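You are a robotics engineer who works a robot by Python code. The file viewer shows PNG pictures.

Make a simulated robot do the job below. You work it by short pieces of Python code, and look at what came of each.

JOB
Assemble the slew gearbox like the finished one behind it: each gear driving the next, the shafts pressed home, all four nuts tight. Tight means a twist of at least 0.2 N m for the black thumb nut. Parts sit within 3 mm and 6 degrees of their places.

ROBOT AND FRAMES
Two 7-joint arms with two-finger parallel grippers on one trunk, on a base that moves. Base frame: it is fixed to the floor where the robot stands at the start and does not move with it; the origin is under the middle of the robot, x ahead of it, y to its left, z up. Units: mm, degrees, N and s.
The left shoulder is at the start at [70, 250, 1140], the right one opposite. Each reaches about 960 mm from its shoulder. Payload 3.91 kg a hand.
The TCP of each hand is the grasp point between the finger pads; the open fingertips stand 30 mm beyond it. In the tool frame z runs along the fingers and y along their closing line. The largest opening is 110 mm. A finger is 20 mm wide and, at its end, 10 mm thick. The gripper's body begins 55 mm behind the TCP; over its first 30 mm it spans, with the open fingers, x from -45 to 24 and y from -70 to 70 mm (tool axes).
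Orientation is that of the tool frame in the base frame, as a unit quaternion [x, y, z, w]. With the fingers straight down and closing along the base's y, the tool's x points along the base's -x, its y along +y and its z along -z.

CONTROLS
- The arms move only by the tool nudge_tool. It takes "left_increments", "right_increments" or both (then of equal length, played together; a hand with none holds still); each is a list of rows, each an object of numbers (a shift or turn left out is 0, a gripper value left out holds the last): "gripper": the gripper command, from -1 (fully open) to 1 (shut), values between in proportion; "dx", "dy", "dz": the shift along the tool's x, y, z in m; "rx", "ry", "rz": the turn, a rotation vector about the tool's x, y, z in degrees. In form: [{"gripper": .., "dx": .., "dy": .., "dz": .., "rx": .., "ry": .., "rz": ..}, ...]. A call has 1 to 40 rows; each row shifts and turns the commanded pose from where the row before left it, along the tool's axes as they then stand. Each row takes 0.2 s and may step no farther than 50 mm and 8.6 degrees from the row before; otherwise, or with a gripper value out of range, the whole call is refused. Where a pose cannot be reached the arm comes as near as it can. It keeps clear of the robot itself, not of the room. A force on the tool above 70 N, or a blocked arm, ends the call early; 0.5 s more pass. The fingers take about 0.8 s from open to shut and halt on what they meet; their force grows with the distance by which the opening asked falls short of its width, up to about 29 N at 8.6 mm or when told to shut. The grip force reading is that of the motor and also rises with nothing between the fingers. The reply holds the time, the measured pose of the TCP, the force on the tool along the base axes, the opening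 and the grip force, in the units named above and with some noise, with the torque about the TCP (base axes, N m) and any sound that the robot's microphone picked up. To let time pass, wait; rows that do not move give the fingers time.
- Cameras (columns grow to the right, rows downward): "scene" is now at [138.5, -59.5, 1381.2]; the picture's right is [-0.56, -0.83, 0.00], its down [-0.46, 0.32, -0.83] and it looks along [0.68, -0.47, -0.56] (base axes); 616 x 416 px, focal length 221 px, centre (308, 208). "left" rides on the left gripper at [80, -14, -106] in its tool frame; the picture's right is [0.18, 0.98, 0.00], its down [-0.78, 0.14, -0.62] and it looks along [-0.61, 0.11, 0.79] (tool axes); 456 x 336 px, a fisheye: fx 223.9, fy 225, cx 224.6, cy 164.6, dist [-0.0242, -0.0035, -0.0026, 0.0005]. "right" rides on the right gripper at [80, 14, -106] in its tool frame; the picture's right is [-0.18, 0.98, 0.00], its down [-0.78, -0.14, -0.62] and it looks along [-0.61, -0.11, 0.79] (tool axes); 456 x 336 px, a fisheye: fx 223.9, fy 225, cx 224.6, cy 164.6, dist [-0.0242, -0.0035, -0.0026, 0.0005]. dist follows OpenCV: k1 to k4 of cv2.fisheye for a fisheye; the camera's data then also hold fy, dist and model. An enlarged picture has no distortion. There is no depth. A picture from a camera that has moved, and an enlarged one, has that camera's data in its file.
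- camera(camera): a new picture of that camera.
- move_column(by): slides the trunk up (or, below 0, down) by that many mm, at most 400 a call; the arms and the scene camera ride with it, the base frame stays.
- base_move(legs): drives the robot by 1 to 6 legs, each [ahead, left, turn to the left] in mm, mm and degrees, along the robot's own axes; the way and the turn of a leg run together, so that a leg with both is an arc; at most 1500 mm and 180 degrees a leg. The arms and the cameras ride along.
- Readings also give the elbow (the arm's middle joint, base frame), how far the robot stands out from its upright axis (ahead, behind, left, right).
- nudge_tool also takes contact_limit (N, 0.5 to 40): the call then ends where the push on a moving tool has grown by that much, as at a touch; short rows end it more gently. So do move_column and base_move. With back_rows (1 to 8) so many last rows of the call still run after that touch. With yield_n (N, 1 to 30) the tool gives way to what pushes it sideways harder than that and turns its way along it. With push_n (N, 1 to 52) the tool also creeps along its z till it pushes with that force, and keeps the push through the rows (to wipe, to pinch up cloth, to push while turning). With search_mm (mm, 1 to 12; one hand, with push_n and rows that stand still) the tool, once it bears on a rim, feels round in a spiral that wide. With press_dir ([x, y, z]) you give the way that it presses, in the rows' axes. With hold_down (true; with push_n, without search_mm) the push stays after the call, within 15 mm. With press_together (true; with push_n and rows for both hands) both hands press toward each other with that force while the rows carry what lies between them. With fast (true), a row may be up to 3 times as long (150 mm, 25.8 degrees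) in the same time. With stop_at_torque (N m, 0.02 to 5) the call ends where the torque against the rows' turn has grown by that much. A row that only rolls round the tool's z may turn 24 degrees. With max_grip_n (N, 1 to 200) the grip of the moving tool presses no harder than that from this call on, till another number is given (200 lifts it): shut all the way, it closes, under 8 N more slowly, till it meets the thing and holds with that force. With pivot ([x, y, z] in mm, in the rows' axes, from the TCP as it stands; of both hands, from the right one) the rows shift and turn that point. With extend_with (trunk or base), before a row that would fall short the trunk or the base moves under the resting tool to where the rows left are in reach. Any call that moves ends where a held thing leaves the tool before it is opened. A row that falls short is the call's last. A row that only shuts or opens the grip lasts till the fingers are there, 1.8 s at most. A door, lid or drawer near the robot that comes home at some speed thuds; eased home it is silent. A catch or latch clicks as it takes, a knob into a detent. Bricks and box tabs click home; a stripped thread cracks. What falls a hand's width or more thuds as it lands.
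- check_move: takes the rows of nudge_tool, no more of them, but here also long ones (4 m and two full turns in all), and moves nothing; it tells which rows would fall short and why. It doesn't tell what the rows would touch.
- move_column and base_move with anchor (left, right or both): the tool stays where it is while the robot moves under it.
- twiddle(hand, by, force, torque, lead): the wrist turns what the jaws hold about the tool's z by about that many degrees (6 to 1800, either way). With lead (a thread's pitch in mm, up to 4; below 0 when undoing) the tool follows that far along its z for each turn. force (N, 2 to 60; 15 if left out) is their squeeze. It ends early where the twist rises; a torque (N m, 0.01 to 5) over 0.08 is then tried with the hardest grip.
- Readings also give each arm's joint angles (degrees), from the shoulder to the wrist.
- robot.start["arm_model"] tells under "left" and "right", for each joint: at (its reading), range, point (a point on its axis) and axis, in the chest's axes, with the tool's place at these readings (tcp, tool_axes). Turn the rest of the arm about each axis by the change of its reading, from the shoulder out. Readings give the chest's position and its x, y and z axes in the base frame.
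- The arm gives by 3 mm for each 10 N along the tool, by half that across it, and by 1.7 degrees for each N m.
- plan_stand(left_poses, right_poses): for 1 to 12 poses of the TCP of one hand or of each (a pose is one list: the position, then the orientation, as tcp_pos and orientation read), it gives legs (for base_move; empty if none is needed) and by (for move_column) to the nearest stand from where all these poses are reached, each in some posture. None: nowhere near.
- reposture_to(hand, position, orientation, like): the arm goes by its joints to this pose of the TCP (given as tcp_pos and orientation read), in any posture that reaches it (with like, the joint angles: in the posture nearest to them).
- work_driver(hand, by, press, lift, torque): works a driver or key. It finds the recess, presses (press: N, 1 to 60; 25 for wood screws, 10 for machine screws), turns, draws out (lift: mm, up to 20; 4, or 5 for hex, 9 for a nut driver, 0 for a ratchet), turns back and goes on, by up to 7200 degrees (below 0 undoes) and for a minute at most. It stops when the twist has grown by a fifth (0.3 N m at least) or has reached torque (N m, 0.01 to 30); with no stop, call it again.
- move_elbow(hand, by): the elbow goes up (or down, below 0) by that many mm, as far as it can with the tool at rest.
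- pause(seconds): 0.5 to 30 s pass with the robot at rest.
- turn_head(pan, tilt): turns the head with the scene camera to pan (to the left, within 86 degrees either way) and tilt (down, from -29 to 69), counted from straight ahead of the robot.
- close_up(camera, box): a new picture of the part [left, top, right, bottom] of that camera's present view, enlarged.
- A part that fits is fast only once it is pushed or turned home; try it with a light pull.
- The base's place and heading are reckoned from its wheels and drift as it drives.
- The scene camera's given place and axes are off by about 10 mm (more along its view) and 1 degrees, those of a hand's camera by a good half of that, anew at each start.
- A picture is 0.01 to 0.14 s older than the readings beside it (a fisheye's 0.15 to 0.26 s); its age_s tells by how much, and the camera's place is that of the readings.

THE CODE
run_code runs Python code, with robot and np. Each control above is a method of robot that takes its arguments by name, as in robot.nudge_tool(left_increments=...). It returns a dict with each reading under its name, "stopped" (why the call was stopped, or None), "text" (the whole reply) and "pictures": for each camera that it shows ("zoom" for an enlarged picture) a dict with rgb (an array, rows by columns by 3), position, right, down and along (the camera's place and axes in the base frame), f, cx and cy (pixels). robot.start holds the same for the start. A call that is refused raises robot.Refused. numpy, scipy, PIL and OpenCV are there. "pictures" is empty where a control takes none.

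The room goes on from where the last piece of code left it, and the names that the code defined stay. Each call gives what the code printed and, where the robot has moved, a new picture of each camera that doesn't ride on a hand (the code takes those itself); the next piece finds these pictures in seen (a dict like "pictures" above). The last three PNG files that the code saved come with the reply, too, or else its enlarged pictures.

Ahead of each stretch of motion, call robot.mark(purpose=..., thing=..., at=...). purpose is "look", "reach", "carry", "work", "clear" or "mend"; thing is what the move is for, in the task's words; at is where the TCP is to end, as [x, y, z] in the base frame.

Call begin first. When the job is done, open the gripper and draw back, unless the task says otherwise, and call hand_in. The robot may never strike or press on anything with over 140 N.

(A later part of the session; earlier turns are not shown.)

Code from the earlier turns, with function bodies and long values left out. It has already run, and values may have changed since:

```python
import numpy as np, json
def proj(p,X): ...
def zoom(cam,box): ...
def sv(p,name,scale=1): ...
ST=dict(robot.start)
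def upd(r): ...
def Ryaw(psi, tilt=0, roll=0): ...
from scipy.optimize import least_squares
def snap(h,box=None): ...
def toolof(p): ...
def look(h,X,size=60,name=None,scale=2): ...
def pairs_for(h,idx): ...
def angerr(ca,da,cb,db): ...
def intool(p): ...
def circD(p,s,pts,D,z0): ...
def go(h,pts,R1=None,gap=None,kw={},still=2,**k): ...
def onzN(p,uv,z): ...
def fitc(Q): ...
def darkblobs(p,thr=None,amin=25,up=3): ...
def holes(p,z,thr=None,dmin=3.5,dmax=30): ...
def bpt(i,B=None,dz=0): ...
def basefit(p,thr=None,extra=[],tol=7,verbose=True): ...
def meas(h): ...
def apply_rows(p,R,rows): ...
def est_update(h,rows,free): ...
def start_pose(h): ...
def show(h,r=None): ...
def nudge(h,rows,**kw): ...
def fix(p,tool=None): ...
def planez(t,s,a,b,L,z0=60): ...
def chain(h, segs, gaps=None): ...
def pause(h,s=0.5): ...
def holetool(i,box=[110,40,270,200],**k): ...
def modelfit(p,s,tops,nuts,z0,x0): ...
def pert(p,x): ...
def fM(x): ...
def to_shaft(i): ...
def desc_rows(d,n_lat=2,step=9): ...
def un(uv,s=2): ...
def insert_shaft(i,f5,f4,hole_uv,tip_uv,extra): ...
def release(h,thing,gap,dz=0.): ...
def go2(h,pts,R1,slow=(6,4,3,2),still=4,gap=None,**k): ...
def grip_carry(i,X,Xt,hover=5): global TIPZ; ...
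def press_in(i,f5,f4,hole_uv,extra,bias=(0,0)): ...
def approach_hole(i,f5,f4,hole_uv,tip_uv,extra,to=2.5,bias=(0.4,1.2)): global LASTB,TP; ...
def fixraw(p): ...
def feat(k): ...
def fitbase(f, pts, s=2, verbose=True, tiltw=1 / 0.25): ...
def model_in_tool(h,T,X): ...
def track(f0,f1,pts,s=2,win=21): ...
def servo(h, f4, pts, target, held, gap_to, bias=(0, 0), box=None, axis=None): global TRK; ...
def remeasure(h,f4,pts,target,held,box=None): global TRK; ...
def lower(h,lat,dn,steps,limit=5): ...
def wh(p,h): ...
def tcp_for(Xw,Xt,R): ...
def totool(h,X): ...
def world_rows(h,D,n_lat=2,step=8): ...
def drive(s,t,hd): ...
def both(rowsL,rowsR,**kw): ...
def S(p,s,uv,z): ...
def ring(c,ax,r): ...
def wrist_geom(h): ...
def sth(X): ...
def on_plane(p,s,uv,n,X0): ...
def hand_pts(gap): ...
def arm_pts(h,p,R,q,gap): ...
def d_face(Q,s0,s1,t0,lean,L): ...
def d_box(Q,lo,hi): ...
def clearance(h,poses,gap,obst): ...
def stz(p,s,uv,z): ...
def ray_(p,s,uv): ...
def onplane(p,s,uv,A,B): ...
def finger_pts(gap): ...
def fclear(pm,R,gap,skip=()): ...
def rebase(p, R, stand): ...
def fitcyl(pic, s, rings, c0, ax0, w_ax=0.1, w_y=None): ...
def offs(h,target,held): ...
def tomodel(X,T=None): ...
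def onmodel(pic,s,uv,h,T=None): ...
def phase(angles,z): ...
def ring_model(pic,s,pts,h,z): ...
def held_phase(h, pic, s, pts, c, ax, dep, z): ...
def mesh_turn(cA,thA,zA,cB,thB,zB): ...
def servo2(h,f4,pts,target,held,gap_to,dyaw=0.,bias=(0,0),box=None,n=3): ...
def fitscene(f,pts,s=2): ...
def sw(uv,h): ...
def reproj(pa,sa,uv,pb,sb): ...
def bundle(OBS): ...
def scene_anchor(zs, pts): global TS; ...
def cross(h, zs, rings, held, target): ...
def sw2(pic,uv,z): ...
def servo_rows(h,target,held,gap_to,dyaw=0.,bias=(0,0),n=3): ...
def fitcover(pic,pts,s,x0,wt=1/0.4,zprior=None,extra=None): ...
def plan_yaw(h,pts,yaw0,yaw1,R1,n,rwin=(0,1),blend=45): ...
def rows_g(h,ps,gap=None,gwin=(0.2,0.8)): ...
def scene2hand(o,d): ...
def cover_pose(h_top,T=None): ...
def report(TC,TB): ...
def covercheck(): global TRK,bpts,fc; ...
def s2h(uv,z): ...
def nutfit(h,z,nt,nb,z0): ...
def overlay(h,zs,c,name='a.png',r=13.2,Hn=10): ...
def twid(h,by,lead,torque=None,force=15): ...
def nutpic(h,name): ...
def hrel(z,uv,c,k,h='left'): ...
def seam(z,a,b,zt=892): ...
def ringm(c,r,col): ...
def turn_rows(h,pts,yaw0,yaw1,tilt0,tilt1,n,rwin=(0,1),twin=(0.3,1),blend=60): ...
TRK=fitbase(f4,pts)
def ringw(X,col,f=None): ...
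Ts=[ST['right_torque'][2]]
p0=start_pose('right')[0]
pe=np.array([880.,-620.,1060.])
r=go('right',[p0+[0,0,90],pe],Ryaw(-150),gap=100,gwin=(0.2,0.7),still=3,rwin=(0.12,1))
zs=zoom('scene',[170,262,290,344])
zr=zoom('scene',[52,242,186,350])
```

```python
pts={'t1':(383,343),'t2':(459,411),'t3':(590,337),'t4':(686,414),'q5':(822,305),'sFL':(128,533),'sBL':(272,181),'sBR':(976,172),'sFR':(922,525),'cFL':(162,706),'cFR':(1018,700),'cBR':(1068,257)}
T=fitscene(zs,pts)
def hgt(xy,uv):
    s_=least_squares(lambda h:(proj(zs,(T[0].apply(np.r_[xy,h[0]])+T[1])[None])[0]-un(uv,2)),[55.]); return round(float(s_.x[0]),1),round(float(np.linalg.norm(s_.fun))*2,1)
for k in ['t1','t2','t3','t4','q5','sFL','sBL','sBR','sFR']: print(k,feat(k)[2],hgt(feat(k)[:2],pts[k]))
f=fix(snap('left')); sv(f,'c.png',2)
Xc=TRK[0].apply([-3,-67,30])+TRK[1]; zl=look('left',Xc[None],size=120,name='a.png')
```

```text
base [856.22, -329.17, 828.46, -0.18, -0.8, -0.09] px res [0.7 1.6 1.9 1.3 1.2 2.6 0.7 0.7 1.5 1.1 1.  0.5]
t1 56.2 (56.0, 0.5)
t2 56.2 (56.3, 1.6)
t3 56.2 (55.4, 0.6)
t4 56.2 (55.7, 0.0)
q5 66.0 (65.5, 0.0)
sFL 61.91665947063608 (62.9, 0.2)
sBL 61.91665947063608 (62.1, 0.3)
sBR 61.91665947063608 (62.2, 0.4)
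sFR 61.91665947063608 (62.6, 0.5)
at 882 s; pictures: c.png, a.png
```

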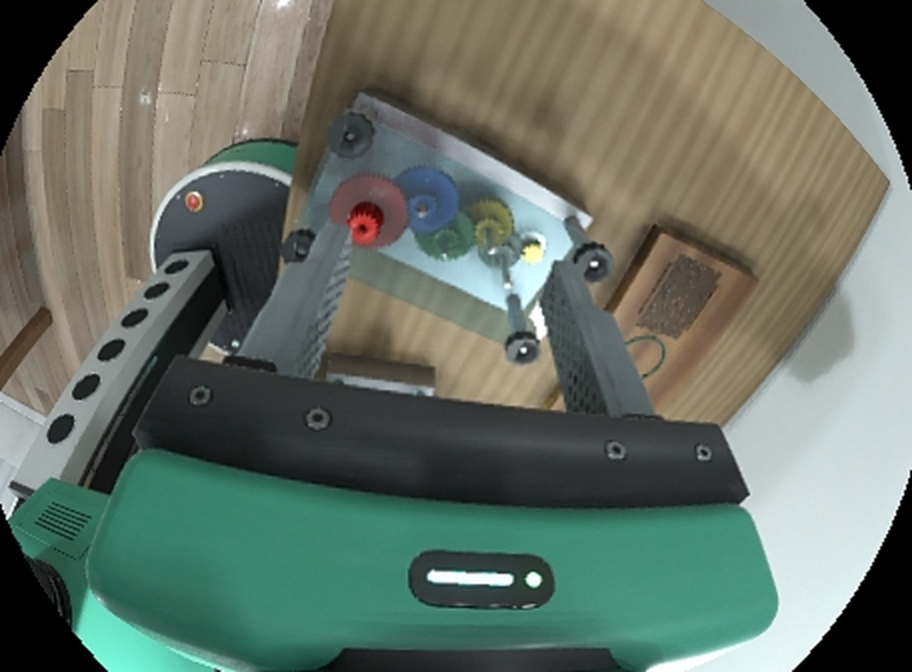

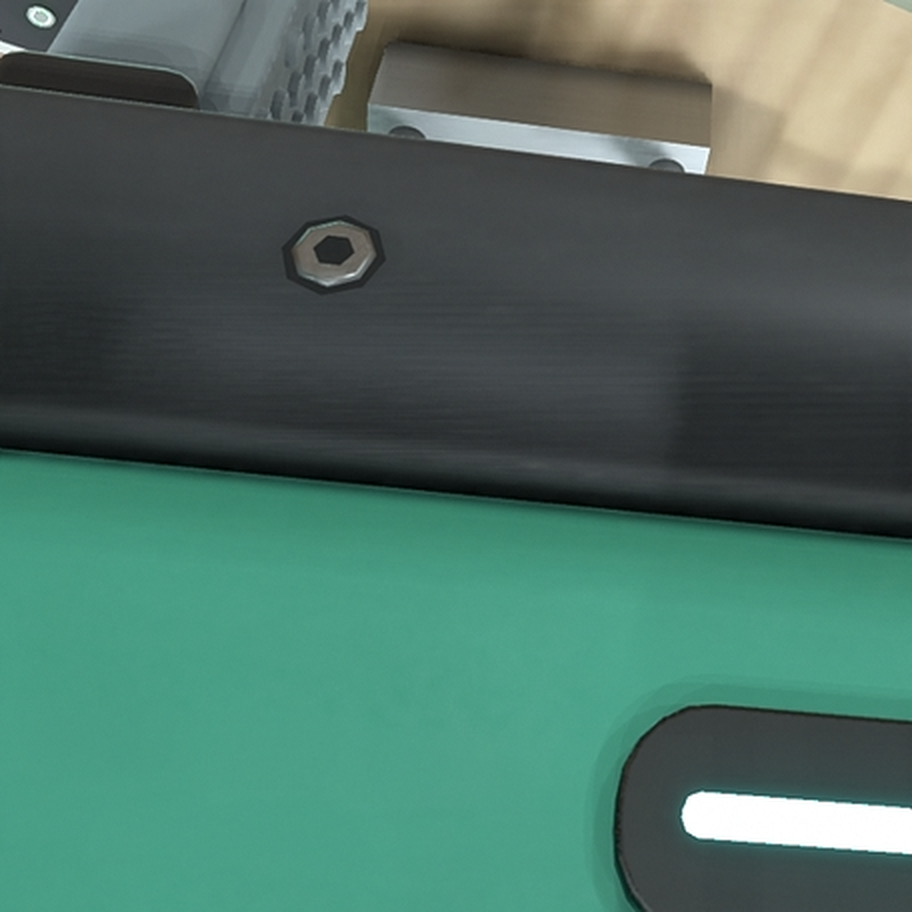

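Request:
hand_in()

```text
Handed in.
```

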